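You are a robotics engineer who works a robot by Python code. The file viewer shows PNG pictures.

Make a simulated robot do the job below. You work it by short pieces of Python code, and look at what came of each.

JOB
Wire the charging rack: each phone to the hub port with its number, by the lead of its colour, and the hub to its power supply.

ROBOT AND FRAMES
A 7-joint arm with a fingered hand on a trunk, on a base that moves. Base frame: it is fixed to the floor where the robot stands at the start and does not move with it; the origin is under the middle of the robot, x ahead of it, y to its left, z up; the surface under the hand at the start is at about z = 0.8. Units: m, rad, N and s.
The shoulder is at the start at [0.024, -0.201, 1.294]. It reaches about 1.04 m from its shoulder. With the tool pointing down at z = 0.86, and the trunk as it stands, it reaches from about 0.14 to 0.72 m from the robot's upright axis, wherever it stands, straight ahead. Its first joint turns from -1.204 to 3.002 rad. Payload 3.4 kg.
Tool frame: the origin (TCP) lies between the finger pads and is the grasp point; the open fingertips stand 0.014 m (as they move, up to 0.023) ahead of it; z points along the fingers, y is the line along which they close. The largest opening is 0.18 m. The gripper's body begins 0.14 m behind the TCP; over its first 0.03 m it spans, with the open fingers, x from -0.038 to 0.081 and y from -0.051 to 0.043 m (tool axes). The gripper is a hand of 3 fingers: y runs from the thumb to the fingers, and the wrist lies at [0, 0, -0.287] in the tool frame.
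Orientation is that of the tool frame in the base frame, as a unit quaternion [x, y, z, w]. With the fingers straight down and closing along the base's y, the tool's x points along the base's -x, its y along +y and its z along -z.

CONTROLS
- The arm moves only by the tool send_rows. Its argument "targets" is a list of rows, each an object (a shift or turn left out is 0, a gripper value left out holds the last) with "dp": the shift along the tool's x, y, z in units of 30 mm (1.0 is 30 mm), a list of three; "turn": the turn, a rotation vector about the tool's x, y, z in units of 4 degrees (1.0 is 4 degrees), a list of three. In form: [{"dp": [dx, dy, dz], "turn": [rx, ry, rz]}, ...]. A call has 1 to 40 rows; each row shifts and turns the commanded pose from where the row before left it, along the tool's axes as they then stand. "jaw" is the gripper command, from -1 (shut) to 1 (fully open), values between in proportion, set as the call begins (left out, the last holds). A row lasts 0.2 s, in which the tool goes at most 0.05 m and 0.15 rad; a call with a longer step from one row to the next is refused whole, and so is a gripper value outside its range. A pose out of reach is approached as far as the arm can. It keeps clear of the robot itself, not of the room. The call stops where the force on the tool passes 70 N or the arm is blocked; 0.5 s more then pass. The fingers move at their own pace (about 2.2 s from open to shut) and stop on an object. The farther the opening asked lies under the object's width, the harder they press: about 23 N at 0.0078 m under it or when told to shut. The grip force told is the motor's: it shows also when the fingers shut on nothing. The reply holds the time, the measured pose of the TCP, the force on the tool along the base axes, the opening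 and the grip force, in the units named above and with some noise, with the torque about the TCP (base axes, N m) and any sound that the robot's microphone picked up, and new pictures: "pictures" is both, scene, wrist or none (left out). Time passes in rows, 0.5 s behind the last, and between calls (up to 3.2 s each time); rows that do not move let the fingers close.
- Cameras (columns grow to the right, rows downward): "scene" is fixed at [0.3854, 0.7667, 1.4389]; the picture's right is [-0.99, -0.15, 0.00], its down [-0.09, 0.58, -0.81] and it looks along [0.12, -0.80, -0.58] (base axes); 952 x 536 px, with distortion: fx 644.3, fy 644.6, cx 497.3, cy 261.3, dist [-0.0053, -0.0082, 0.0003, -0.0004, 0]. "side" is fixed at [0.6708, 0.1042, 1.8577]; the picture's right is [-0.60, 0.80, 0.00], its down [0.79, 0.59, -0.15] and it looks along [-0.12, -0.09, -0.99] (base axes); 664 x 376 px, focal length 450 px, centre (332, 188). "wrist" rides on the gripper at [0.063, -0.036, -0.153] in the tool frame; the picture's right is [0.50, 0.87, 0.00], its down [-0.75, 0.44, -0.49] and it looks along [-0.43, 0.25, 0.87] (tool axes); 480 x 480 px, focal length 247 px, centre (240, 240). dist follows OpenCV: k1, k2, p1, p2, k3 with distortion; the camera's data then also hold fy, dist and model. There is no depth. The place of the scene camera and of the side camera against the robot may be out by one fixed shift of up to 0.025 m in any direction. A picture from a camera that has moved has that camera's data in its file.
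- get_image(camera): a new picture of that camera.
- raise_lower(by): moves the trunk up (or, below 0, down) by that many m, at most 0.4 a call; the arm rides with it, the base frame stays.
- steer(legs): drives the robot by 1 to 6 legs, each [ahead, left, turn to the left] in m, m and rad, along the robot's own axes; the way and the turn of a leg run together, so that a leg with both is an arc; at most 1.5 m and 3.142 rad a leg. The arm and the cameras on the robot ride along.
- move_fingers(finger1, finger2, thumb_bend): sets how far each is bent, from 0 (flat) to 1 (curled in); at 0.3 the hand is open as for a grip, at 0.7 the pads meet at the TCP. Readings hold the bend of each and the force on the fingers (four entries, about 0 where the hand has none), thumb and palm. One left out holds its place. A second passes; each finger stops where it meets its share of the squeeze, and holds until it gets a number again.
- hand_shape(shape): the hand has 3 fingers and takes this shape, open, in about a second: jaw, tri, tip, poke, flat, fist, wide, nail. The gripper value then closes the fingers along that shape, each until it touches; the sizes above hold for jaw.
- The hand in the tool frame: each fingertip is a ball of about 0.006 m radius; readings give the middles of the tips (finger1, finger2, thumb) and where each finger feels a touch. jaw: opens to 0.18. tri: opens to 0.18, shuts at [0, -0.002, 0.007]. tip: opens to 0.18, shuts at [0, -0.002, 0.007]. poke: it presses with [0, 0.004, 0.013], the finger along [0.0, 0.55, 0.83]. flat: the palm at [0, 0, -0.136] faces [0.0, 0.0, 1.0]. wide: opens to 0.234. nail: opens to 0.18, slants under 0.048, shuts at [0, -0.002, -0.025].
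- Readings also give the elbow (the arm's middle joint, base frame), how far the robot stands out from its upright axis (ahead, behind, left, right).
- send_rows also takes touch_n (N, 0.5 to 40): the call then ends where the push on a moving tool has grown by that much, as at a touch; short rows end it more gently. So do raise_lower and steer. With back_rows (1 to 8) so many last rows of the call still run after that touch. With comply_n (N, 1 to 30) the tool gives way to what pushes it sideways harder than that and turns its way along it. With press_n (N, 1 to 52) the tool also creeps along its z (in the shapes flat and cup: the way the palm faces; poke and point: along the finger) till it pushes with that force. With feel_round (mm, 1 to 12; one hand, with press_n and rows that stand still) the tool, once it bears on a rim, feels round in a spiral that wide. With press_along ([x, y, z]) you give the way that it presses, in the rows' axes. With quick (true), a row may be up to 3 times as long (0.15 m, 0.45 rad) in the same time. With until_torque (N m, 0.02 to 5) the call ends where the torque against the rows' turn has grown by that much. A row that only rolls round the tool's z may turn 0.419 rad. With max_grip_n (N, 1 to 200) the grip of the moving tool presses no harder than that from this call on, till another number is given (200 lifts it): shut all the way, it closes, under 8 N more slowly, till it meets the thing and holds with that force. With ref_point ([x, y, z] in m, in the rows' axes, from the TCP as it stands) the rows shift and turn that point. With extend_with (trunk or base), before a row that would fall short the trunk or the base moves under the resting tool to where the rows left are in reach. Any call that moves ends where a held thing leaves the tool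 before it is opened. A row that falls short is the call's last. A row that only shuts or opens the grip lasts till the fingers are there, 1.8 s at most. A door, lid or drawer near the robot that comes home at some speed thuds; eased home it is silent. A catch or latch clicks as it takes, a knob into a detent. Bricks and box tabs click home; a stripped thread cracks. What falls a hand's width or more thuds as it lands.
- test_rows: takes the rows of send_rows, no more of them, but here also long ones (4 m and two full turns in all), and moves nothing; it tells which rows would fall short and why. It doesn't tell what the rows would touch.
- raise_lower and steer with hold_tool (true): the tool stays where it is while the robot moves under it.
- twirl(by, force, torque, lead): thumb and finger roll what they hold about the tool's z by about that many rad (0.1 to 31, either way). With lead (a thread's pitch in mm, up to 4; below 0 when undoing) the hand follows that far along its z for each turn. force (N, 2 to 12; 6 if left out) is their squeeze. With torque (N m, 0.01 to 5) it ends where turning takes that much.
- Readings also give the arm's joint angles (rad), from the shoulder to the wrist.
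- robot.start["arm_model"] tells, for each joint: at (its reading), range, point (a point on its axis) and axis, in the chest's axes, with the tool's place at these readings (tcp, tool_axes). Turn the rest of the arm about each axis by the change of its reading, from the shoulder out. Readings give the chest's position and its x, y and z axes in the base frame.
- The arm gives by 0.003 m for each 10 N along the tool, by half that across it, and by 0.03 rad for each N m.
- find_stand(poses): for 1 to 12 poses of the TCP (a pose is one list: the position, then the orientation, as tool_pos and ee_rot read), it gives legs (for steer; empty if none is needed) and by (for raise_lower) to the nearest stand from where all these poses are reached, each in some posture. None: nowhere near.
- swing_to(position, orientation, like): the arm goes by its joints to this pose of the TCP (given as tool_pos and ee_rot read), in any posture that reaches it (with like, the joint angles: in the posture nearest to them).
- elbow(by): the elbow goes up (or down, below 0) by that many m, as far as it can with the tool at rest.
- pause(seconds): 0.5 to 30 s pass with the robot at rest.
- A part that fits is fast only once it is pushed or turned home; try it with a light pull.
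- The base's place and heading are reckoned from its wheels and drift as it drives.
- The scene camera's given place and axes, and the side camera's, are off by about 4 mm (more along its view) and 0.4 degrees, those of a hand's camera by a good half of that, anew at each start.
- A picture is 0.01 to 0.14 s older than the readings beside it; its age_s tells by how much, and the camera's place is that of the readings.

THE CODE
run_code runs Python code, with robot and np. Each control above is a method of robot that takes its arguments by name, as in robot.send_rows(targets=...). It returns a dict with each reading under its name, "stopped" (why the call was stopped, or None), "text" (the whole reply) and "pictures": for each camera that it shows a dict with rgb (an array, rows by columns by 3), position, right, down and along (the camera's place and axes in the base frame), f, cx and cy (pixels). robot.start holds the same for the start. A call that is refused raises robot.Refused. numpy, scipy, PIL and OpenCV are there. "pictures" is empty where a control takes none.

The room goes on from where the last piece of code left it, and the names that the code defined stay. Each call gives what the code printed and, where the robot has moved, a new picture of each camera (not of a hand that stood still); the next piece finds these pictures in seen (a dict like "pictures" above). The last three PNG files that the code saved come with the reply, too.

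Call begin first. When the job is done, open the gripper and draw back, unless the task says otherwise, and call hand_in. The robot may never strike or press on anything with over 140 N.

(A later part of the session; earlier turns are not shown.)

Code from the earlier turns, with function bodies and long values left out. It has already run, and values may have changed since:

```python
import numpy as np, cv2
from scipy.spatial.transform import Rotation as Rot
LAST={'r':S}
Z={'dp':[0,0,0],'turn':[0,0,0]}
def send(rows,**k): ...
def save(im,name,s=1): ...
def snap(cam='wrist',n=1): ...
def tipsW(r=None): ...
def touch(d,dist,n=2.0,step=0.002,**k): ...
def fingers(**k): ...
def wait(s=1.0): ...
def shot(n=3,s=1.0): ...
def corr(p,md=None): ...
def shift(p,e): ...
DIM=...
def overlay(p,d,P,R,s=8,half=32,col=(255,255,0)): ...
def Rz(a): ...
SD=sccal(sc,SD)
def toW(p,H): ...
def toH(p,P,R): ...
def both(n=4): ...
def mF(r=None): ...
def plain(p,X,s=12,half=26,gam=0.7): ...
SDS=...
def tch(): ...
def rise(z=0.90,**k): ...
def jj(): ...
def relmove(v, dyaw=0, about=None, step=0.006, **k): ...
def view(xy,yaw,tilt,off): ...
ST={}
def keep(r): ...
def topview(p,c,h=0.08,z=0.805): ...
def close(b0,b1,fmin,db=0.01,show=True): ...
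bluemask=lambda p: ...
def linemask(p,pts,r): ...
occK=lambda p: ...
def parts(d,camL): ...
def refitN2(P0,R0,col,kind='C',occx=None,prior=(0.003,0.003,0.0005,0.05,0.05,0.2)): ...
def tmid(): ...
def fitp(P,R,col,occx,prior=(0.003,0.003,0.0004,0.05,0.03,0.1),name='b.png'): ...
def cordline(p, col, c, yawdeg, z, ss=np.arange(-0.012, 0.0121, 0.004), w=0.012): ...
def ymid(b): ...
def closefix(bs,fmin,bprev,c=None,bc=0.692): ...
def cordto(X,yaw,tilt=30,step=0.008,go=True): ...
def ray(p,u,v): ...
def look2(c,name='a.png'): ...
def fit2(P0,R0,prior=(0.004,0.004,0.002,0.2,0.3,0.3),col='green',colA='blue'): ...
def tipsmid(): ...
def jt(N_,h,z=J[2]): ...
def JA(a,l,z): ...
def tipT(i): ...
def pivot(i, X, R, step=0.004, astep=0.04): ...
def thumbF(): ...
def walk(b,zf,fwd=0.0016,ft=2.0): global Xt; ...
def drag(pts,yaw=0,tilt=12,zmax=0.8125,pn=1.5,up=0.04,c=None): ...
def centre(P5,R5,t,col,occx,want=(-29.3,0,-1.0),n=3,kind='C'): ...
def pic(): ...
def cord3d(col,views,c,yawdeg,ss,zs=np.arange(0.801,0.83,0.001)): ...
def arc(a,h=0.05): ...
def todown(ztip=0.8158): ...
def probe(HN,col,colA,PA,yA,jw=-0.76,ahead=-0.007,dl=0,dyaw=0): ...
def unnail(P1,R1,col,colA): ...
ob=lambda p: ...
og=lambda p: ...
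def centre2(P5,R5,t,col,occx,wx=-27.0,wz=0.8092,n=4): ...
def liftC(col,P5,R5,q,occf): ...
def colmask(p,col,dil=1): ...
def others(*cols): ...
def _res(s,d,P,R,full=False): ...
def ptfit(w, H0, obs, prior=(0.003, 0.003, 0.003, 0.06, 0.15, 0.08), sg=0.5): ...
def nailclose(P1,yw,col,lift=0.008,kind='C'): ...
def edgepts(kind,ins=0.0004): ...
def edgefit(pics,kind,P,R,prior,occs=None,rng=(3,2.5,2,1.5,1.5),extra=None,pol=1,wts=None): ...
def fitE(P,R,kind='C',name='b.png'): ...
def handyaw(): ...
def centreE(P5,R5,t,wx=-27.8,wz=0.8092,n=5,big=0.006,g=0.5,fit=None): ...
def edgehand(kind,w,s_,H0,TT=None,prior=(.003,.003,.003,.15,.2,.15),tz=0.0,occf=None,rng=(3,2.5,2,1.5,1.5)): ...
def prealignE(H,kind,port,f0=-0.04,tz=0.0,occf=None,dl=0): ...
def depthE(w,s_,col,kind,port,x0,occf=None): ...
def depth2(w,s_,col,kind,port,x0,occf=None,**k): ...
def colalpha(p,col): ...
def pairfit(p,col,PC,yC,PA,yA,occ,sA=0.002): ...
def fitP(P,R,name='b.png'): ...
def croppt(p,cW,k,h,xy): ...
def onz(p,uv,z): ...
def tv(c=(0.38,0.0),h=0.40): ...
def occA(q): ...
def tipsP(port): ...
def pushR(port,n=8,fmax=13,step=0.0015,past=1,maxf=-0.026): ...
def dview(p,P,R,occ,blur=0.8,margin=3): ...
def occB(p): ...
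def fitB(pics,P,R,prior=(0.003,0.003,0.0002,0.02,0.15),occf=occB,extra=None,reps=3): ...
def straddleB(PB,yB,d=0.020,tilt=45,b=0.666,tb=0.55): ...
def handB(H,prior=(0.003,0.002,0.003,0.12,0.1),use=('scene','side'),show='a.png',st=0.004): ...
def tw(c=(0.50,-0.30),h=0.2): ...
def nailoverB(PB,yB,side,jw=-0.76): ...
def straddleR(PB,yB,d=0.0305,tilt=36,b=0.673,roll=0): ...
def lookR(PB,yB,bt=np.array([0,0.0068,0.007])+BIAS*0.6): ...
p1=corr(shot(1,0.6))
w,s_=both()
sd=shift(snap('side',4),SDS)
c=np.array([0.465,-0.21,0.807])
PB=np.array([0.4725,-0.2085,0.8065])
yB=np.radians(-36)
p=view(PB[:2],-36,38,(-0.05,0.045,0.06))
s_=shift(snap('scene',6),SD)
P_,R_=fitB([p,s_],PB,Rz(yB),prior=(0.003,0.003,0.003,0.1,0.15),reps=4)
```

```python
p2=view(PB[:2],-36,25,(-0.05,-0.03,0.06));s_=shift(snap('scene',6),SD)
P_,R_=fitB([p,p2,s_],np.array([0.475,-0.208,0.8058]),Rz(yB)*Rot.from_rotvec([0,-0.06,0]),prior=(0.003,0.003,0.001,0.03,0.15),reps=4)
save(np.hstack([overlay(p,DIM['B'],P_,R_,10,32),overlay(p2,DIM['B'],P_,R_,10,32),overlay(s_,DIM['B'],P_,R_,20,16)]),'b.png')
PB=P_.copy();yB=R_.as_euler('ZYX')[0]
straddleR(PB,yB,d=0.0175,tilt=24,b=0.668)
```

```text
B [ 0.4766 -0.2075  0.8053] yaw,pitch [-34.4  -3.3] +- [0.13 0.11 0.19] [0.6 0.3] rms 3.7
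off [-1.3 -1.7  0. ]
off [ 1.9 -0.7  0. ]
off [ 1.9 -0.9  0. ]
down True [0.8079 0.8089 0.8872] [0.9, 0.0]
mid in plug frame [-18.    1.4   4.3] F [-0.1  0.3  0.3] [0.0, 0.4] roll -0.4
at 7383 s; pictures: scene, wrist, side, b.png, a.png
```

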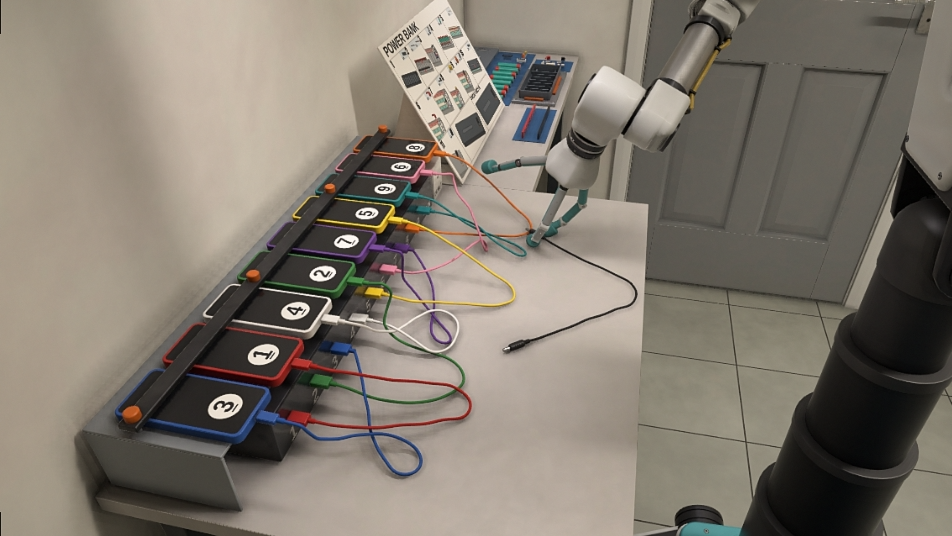

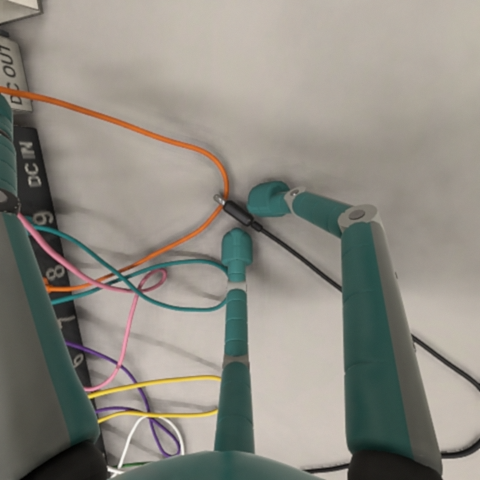

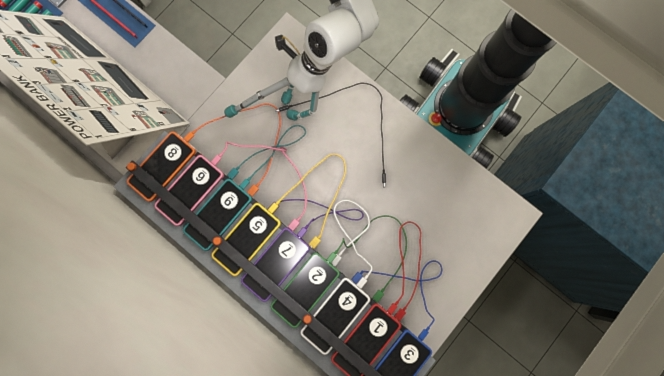

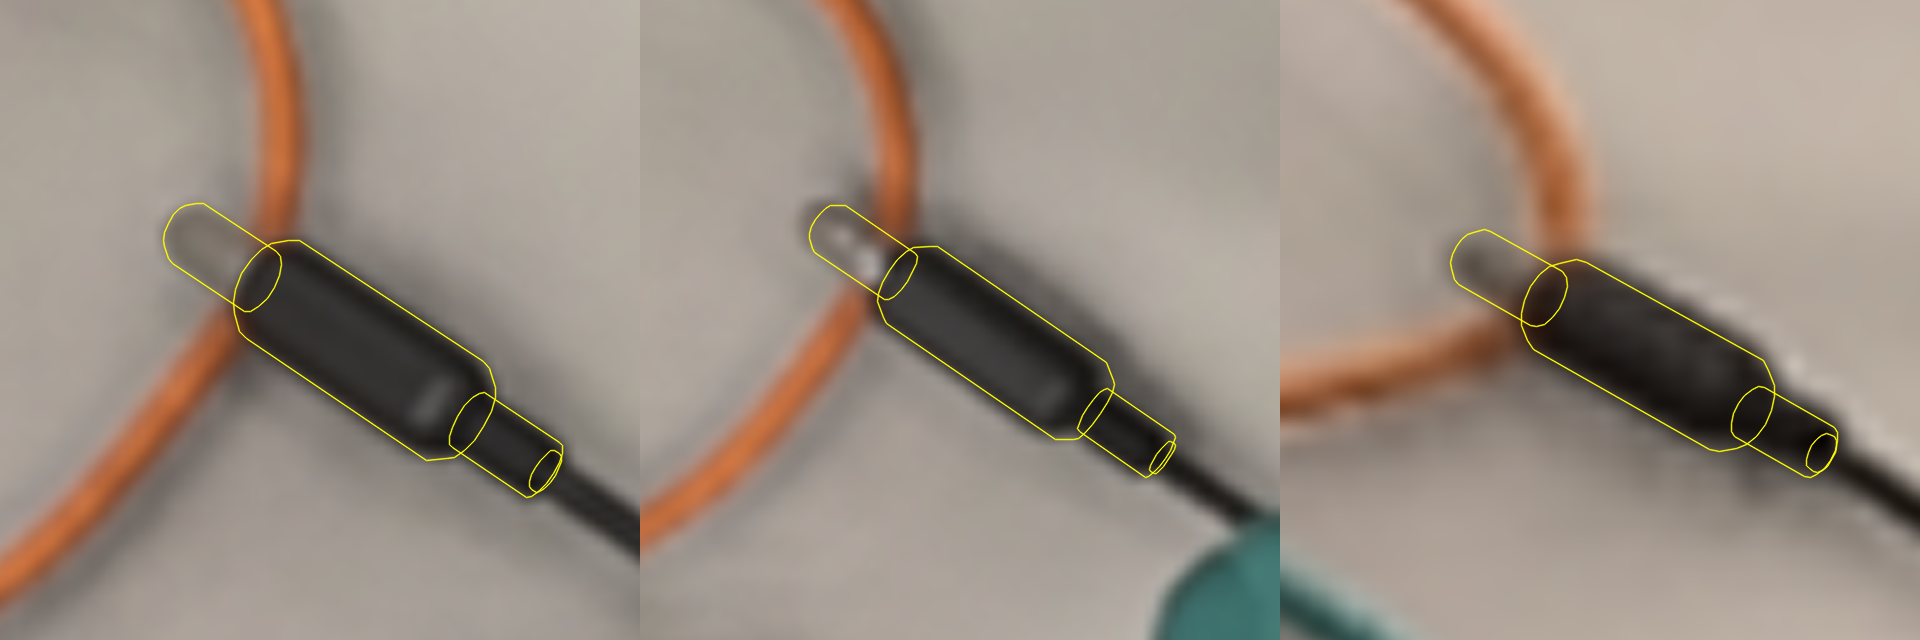

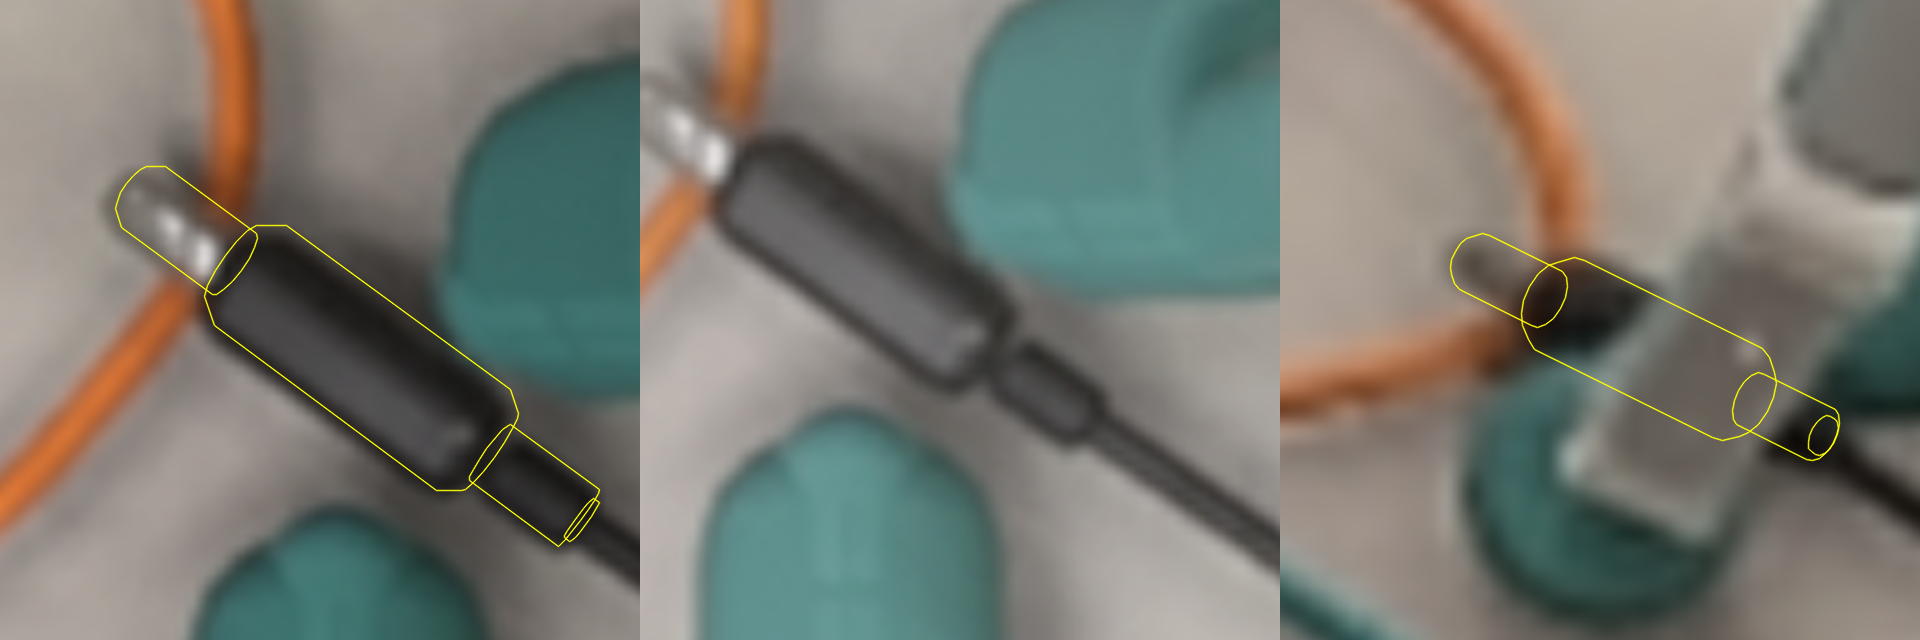

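```python
relmove(Rz(yB).apply([-0.001,-0.0012,0]))
r=touch([0,0,-1],0.003,n=1.2,step=0.001);print(r['stopped'] is not None);lookR(PB,yB);print(tipsW()[:2,2].round(4))
ok=close(0.677,0.685,1.6,db=0.007);tch();print(LAST['r']['finger forces'][:2],(mF()-ST['F0']).round(1))
w=corr(shot(2,0.6));save(np.hstack([overlay(w,DIM['B'],PB,Rz(yB),10,32),plain(w,PB+Rz(yB).apply([-0.02,0,0]),10,32)]),'b.png')
```

```text
True
mid in plug frame [-20.   -0.3   4.8] F [0.1 0.3 1.8] [2.0, 0.2] roll -0.4
[0.8075 0.8091]
0.677 [[12.4, 7.1, 7.7], [-11.1, 7.3, 7.3]] [0.0, 0.0] [0.67, 0.67] [0.8079 0.8083]
0.684 [[9.1, 4.5, 8.4], [-10.1, 4.2, 8.0]] [2.6, 2.5] [0.68, 0.68] [0.8084 0.8091]
   touch [[5.5, 4.0, 7.3], [-5.5, 5.1, 7.7]] below centre [-1.3  0.2] tip z [0.8084 0.8094]
[2.5, 2.5] [-0.1  0.5 -0.3]
at 7389 s; pictures: scene, wrist, side, a.png, b.png
```

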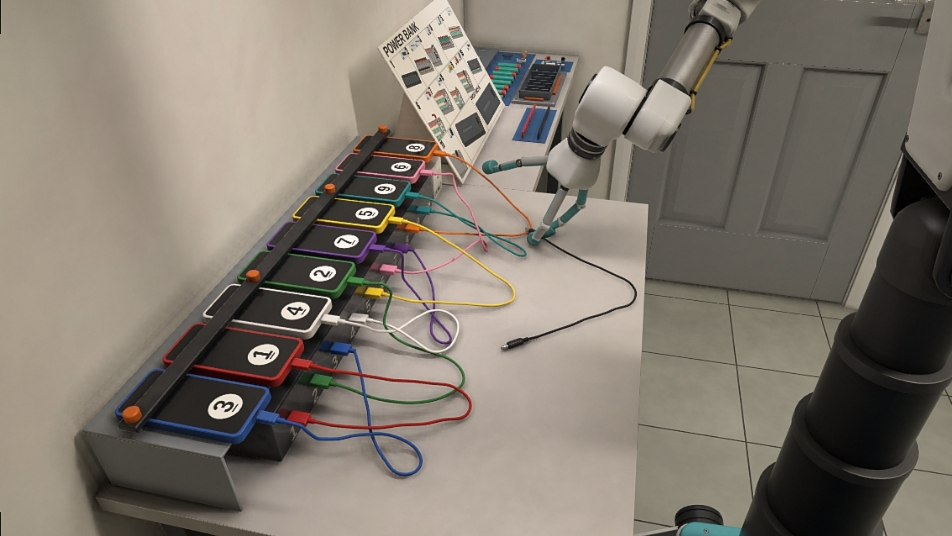

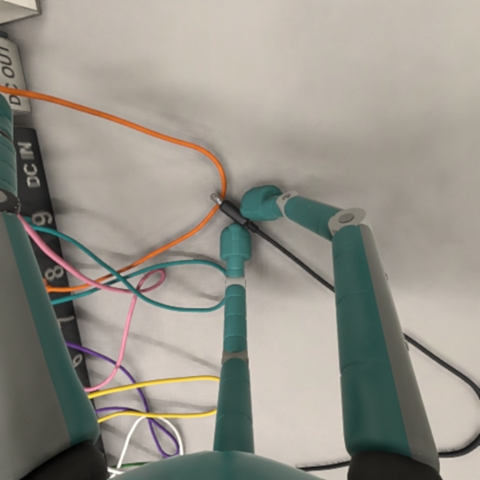

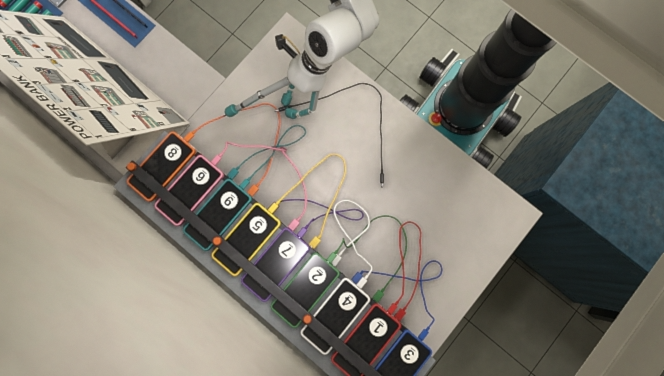

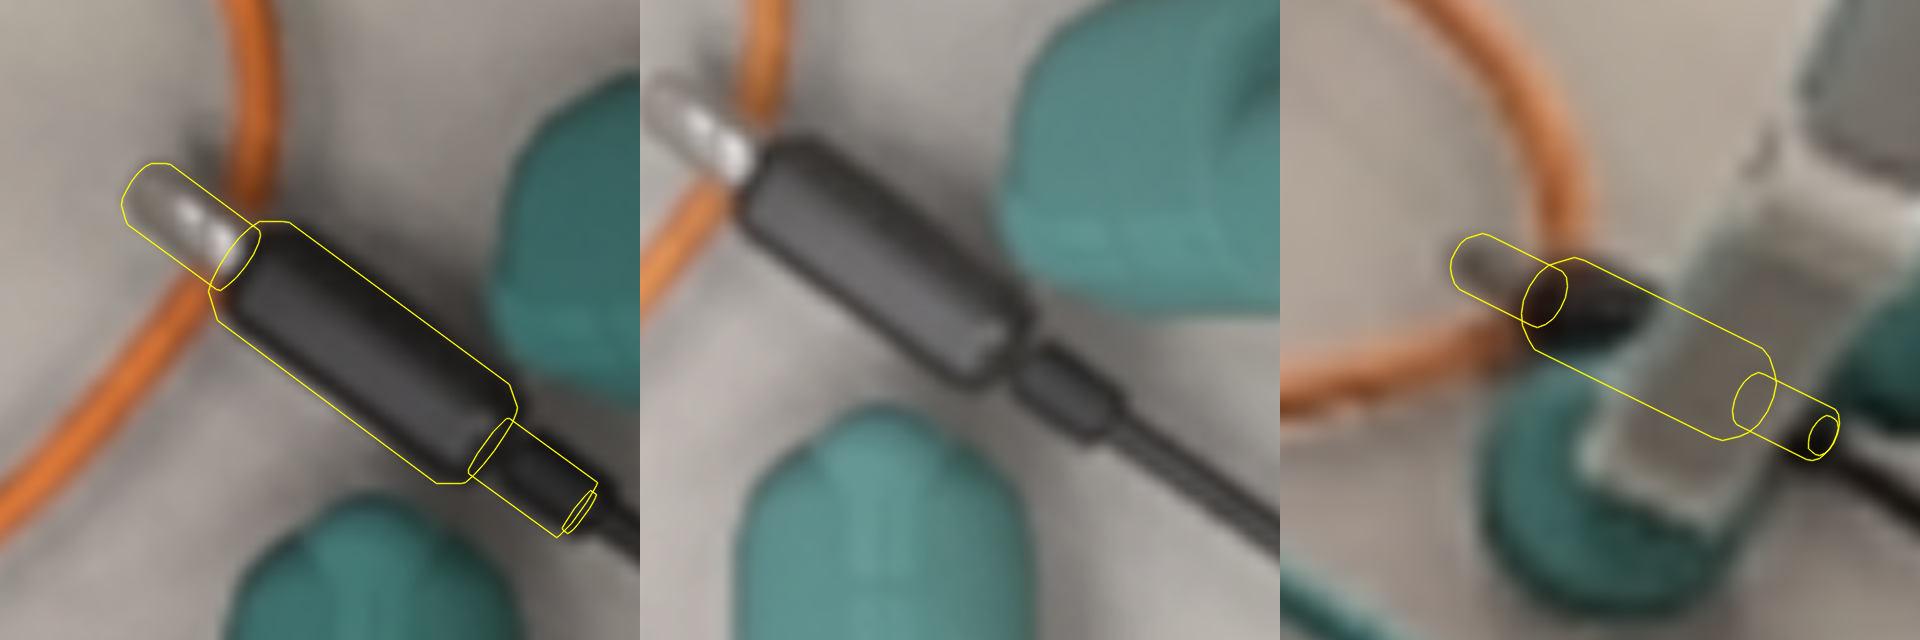

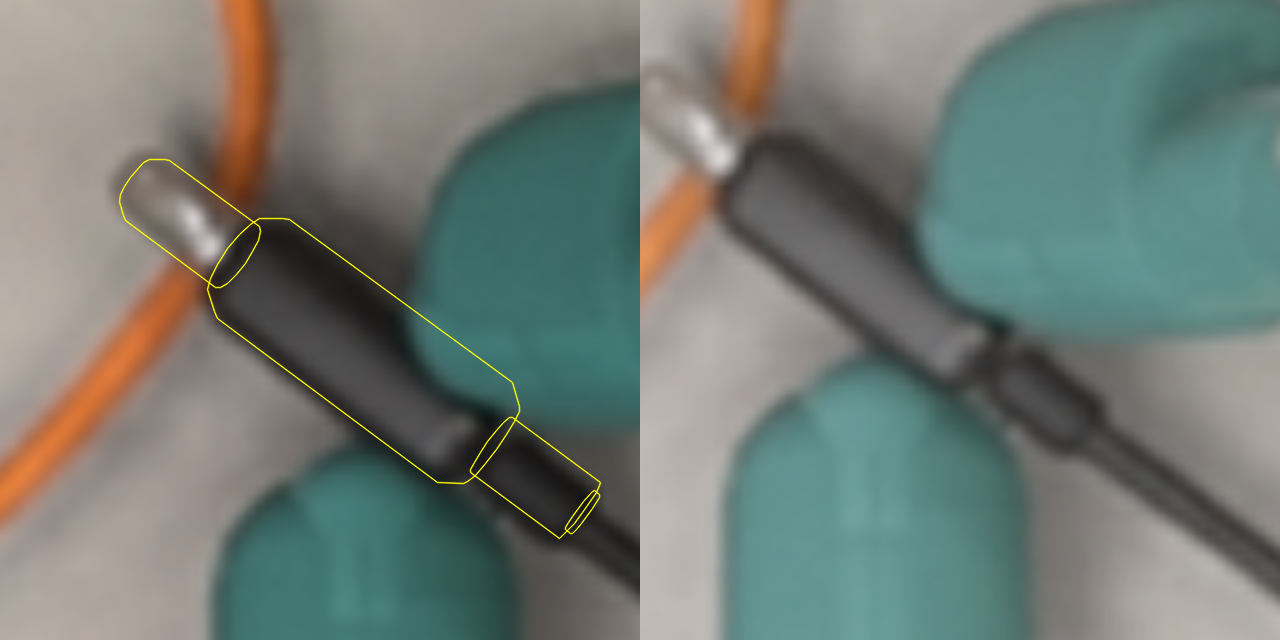

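```python
H=toH(w,PB+Rz(yB).apply([0.0005,0,0]),Rz(yB)*Rot.from_rotvec([0,-0.06,0]))
relmove(np.array([0,0,0.007]),step=0.003);r=wait(0.5);print(r['finger forces'][:2],tipsW()[:2,2].round(4));tch()
w1=corr(shot(2,0.5));s1=shift(snap('scene',4),SD)
if min(LAST['r']['finger forces'][:2])>1.2:
    relmove(Rz(yB).apply([0.012,0,0]),step=0.004);r=wait(0.5);print(r['finger forces'][:2],tipsW()[:2,2].round(4))
w2=corr(shot(2,0.5));s2=shift(snap('scene',4),SD)
save(np.hstack([overlay(w1,DIM['B'],*toW(w1,H),10,32),overlay(w2,DIM['B'],*toW(w2,H),10,32),overlay(s2,DIM['B'],*toW(w2,H),20,16)]),'a.png')
```

```text
[2.5, 2.5] [0.816  0.8168]
   touch [[4.9, 4.1, 7.4], [-5.1, 4.9, 7.9]] below centre [-1.   0.6] tip z [0.8159 0.8168]
[2.4, 2.4] [0.8158 0.8167]
at 7395 s; pictures: scene, wrist, side, a.png
```

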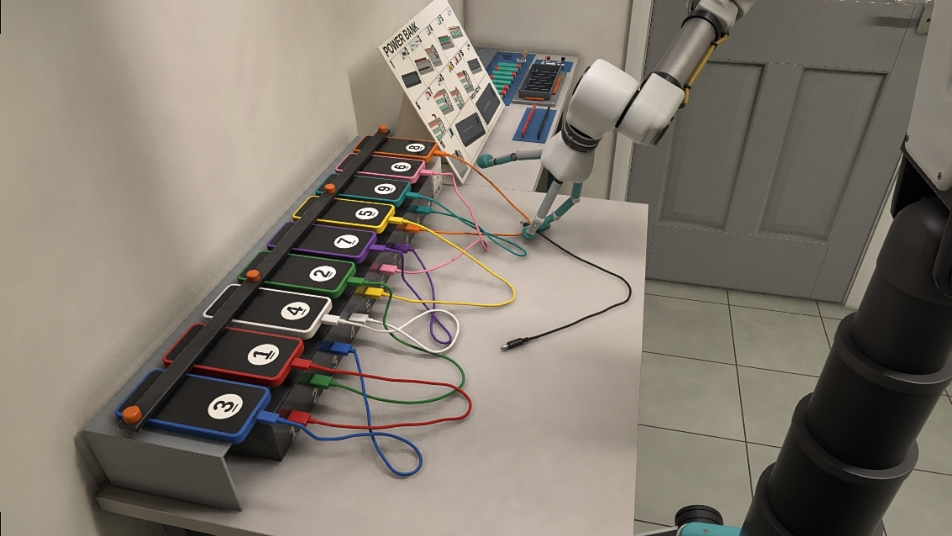

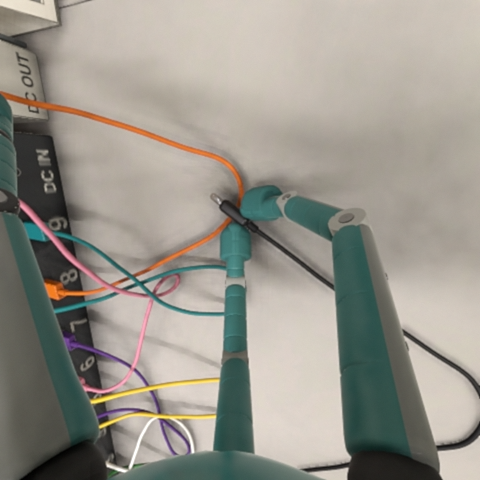

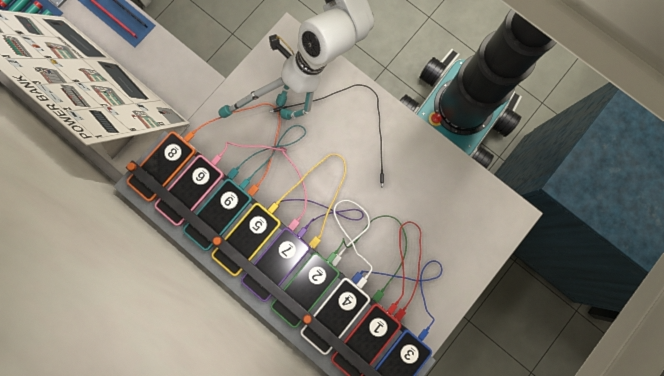

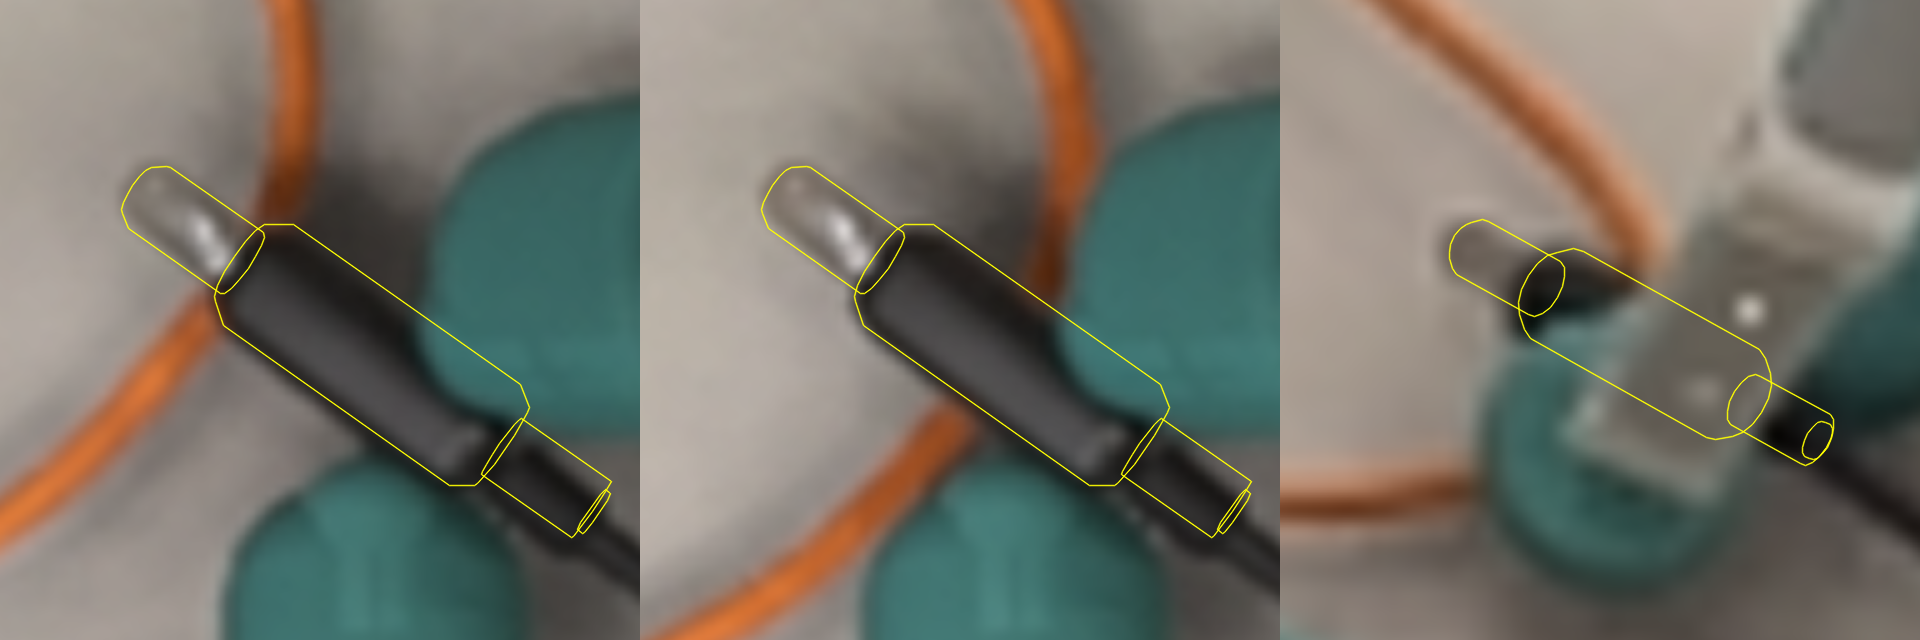

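```python
ST['F0']=mF(wait(0.5))
r=touch([0,0,-1],0.0052,n=0.6,step=0.001);print(r['stopped'] is not None,tipsW()[:2,2].round(4),(mF(wait(0.5))-ST['F0']).round(1))
w1=corr(shot(2,0.5));P1_,R1_=toW(w1,H);print(P1_.round(4))
fingers(finger1=0.677,finger2=0.677);fingers(finger1=0.667,finger2=0.667);wait(1.0)
w2=corr(shot(2,0.5))
relmove(np.array([0,0,0.02]),step=0.004)
p2=view(P1_[:2],-36,25,(-0.05,-0.03,0.06));s_=shift(snap('scene',6),SD)
p=view(P1_[:2],-36,40,(-0.05,0.03,0.06))
P_,R_=fitB([p,p2,s_],np.r_[P1_[:2],0.808],R1_,prior=(0.003,0.003,0.002,0.06,0.15),reps=4)
save(np.hstack([overlay(w1,DIM['B'],P1_,R1_,10,32),overlay(w2,DIM['B'],P1_,R1_,10,32)]),'b.png')
save(np.hstack([overlay(p,DIM['B'],P_,R_,10,32),overlay(p2,DIM['B'],P_,R_,10,32),overlay(s_,DIM['B'],P_,R_,20,16)]),'a.png')
```

```text
False [0.8094 0.8102] [ 0.1 -0.1  0. ]
[ 0.4873 -0.216   0.807 ]
B [ 0.4839 -0.2155  0.808 ] yaw,pitch [-39.4  -5.2] +- [0.2  0.16 0.41] [1.2 0.5] rms 5.5
at 7408 s; pictures: scene, wrist, side, b.png, a.png
```

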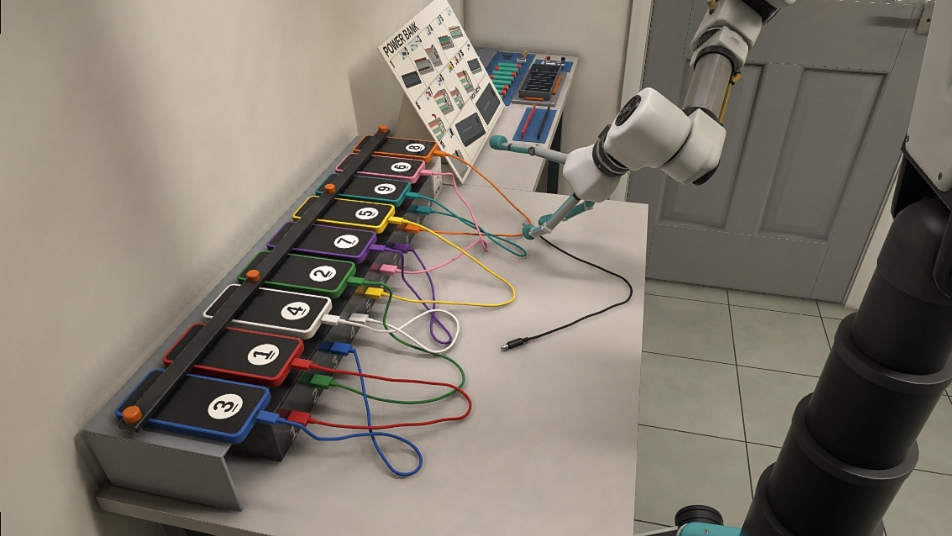

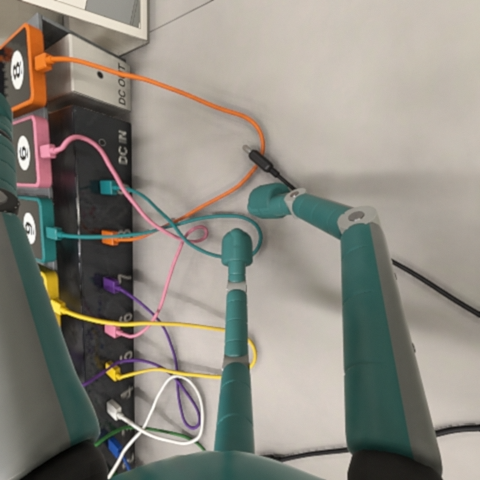

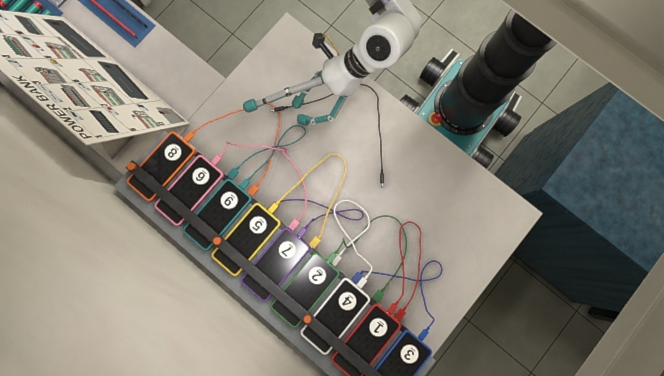

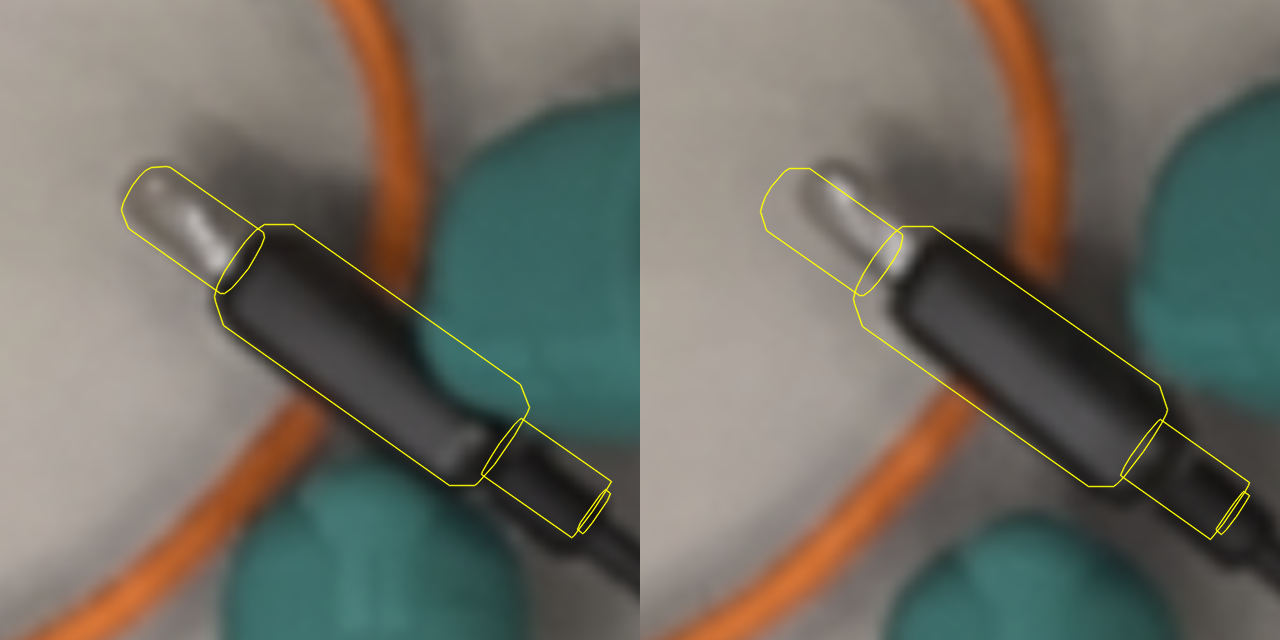

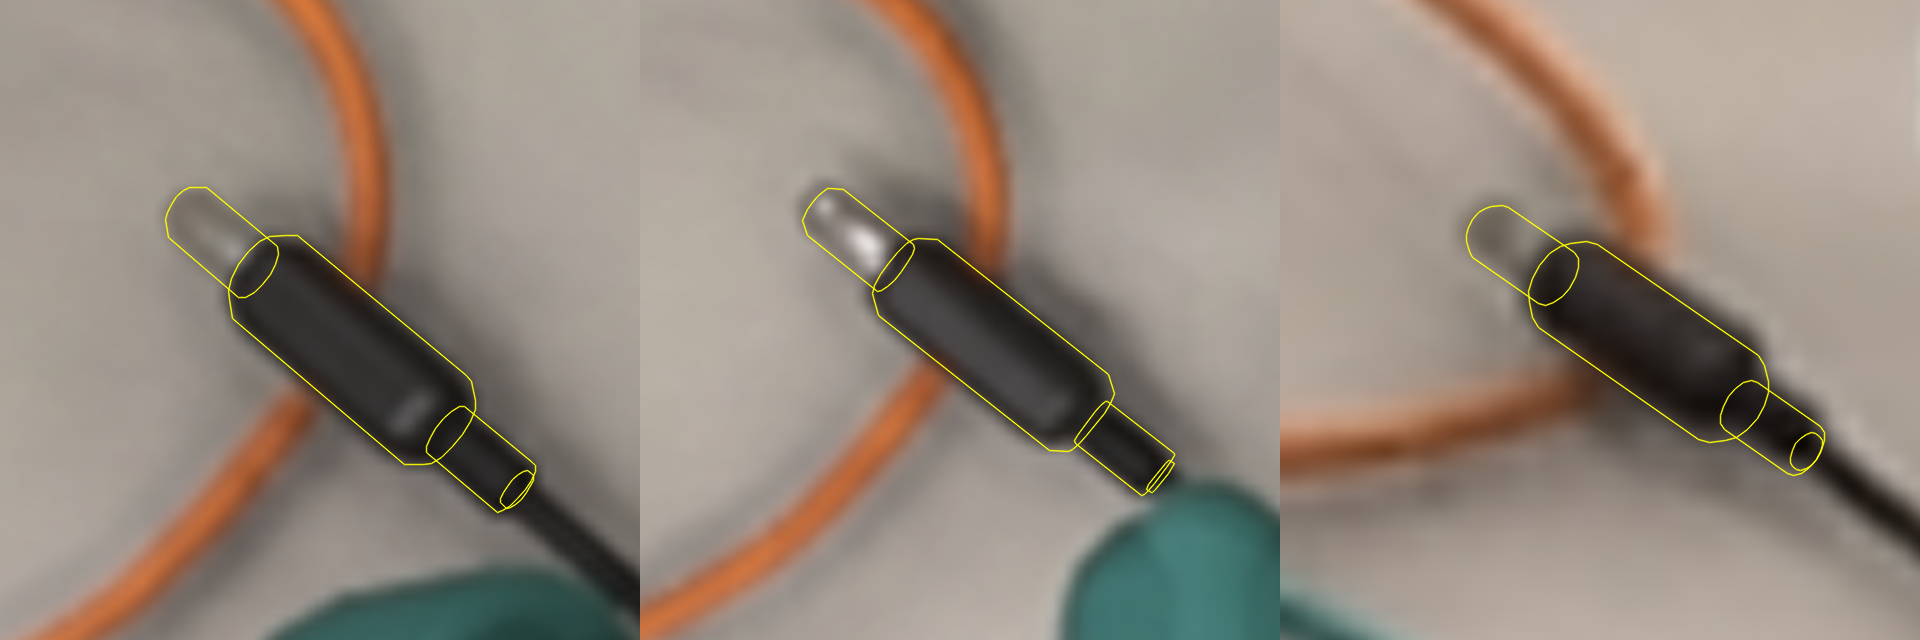

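```python
PB=P_.copy();RB=R_;yB=R_.as_euler('ZYX')[0]
straddleR(PB,yB,d=0.0195,tilt=42,b=0.668)
```

```text
off [0.4 0.2 0. ]
down True [0.8076 0.8075 0.9209] [1.5, 1.1]
mid in plug frame [-19.9   0.2   1.4] F [ 0.2 -0.2  2.2] [1.5, 0.9] roll -0.2
at 7417 s; pictures: scene, wrist, side, a.png
```

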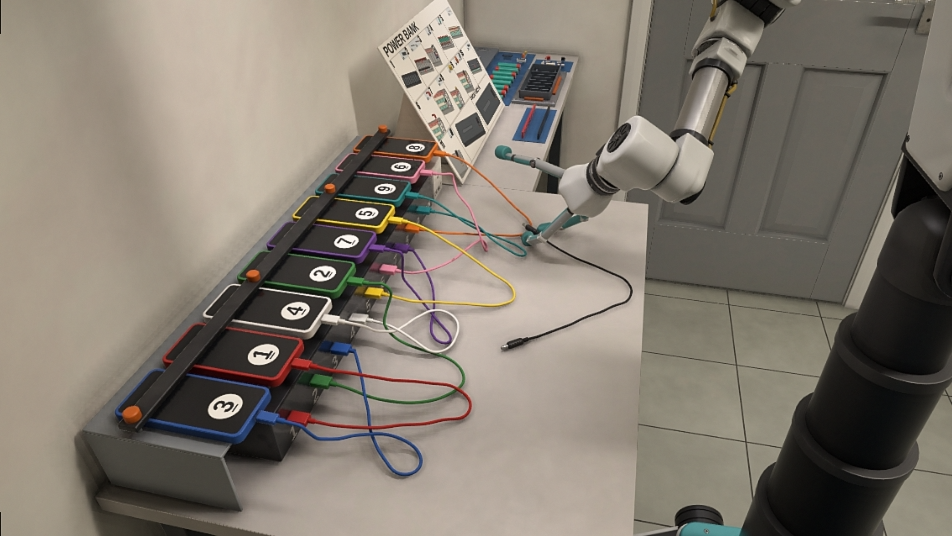

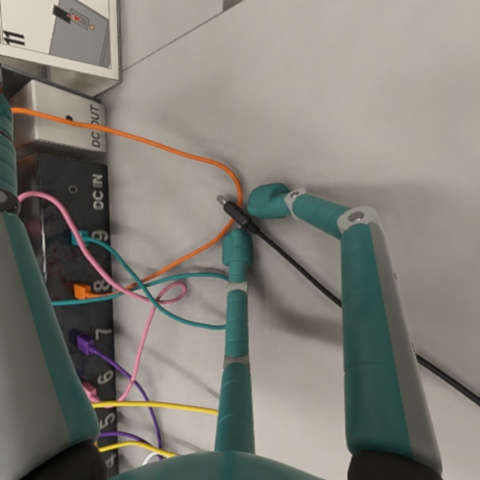

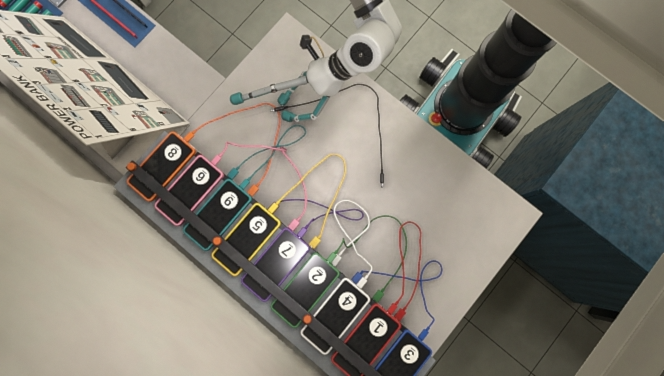

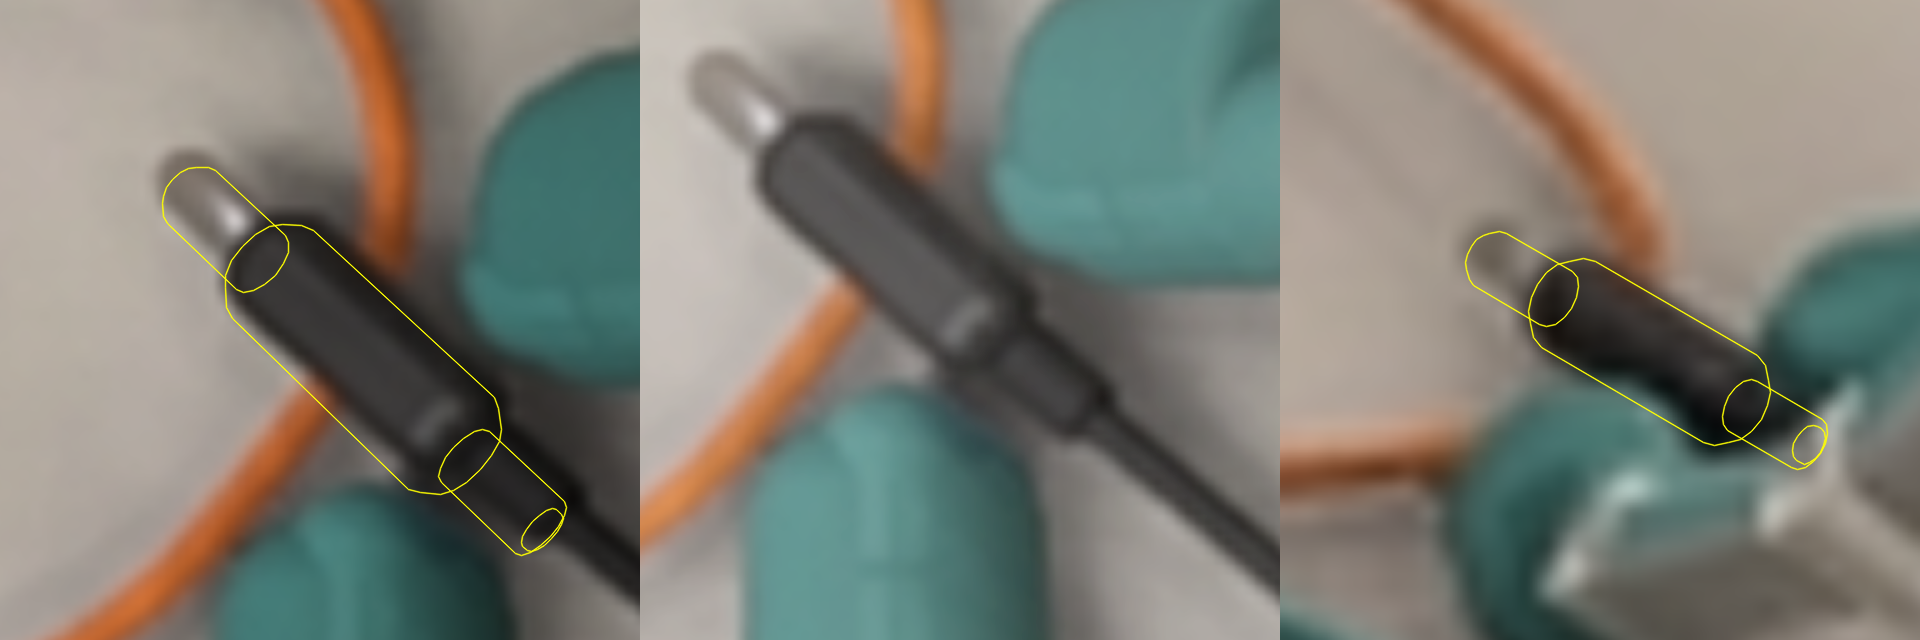

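```python
ok=close(0.677,0.685,1.6,db=0.007);tch();print(LAST['r']['finger forces'][:2],(mF()-ST['F0']).round(1))
w=corr(shot(2,0.6));save(np.hstack([overlay(w,DIM['B'],PB,RB,10,32),plain(w,PB+Rz(yB).apply([-0.02,0,0]),10,32)]),'b.png')
```

```text
0.677 [[10.6, 6.3, 7.0], [-11.2, 6.0, 7.5]] [0.0, 0.0] [0.67, 0.67] [0.8082 0.8082]
0.684 [[9.2, 5.1, 6.7], [-8.6, 5.5, 7.4]] [0.1, 0.0] [0.68, 0.68] [0.8094 0.8087]
   touch [[nan, nan, nan], [nan, nan, nan]] below centre [nan nan] tip z [0.8093 0.8086]
[0.2, 0.3] [ 0.4 -0.2 -0. ]
at 7421 s; pictures: scene, wrist, side, b.png
```

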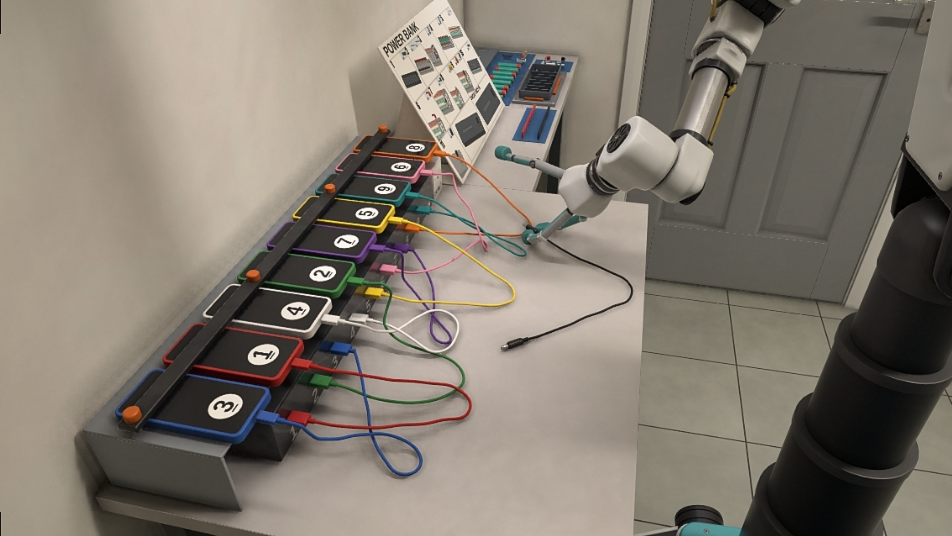

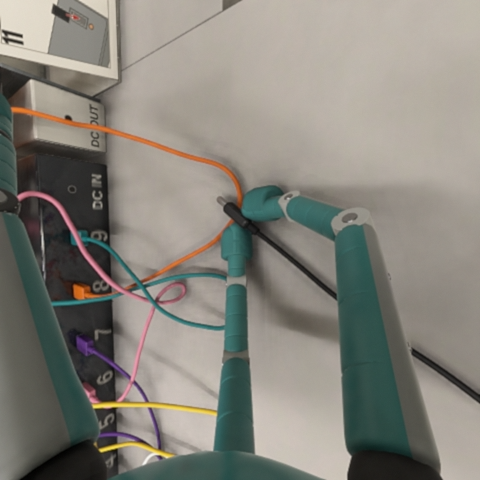

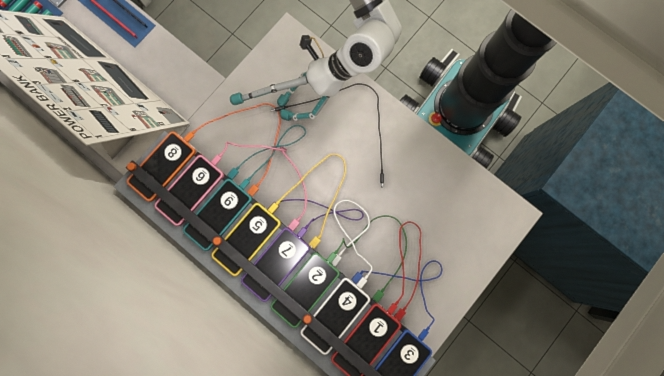

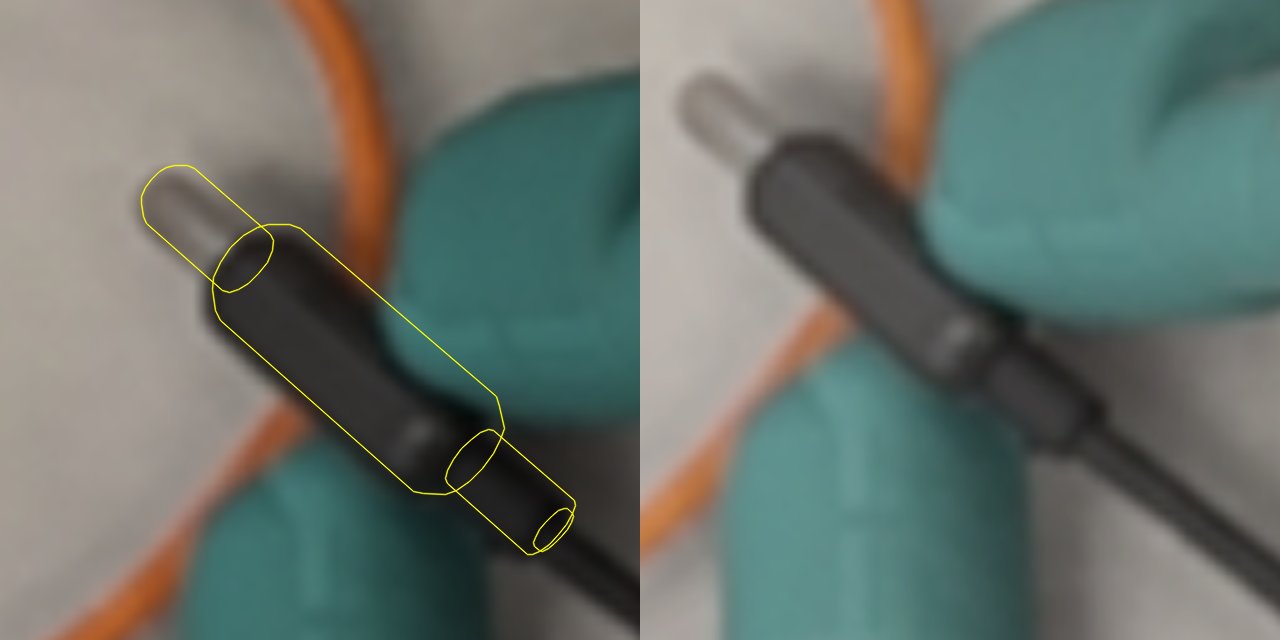

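```python
w=corr(shot(3,0.6));s_=shift(snap('scene',6),SD);sd=shift(snap('side',6),SDS)
P_,R_=fitB([w,s_,sd],PB,RB,prior=(0.003,0.003,0.003,0.1,0.1),reps=4)
T=np.array([tipsW()[:2] for i in range(1)]).mean(0);print((R_.inv().apply(T-P_)*1e3).round(1))
ims=[overlay(w,DIM['B'],P_,R_,10,32),overlay(s_,DIM['B'],P_,R_,20,16),overlay(sd,DIM['B'],P_,R_,20,16)]
save(np.hstack(ims),'a.png')
```

```text
B [ 0.4832 -0.2149  0.8094] yaw,pitch [-36.3  -4.5] +- [0.36 0.33 0.67] [2.  1.1] rms 7.3
[[-17.4  -8.5   1.3]
 [-16.2   9.3   0.4]]
at 7421 s; pictures: scene, wrist, side, a.png
```

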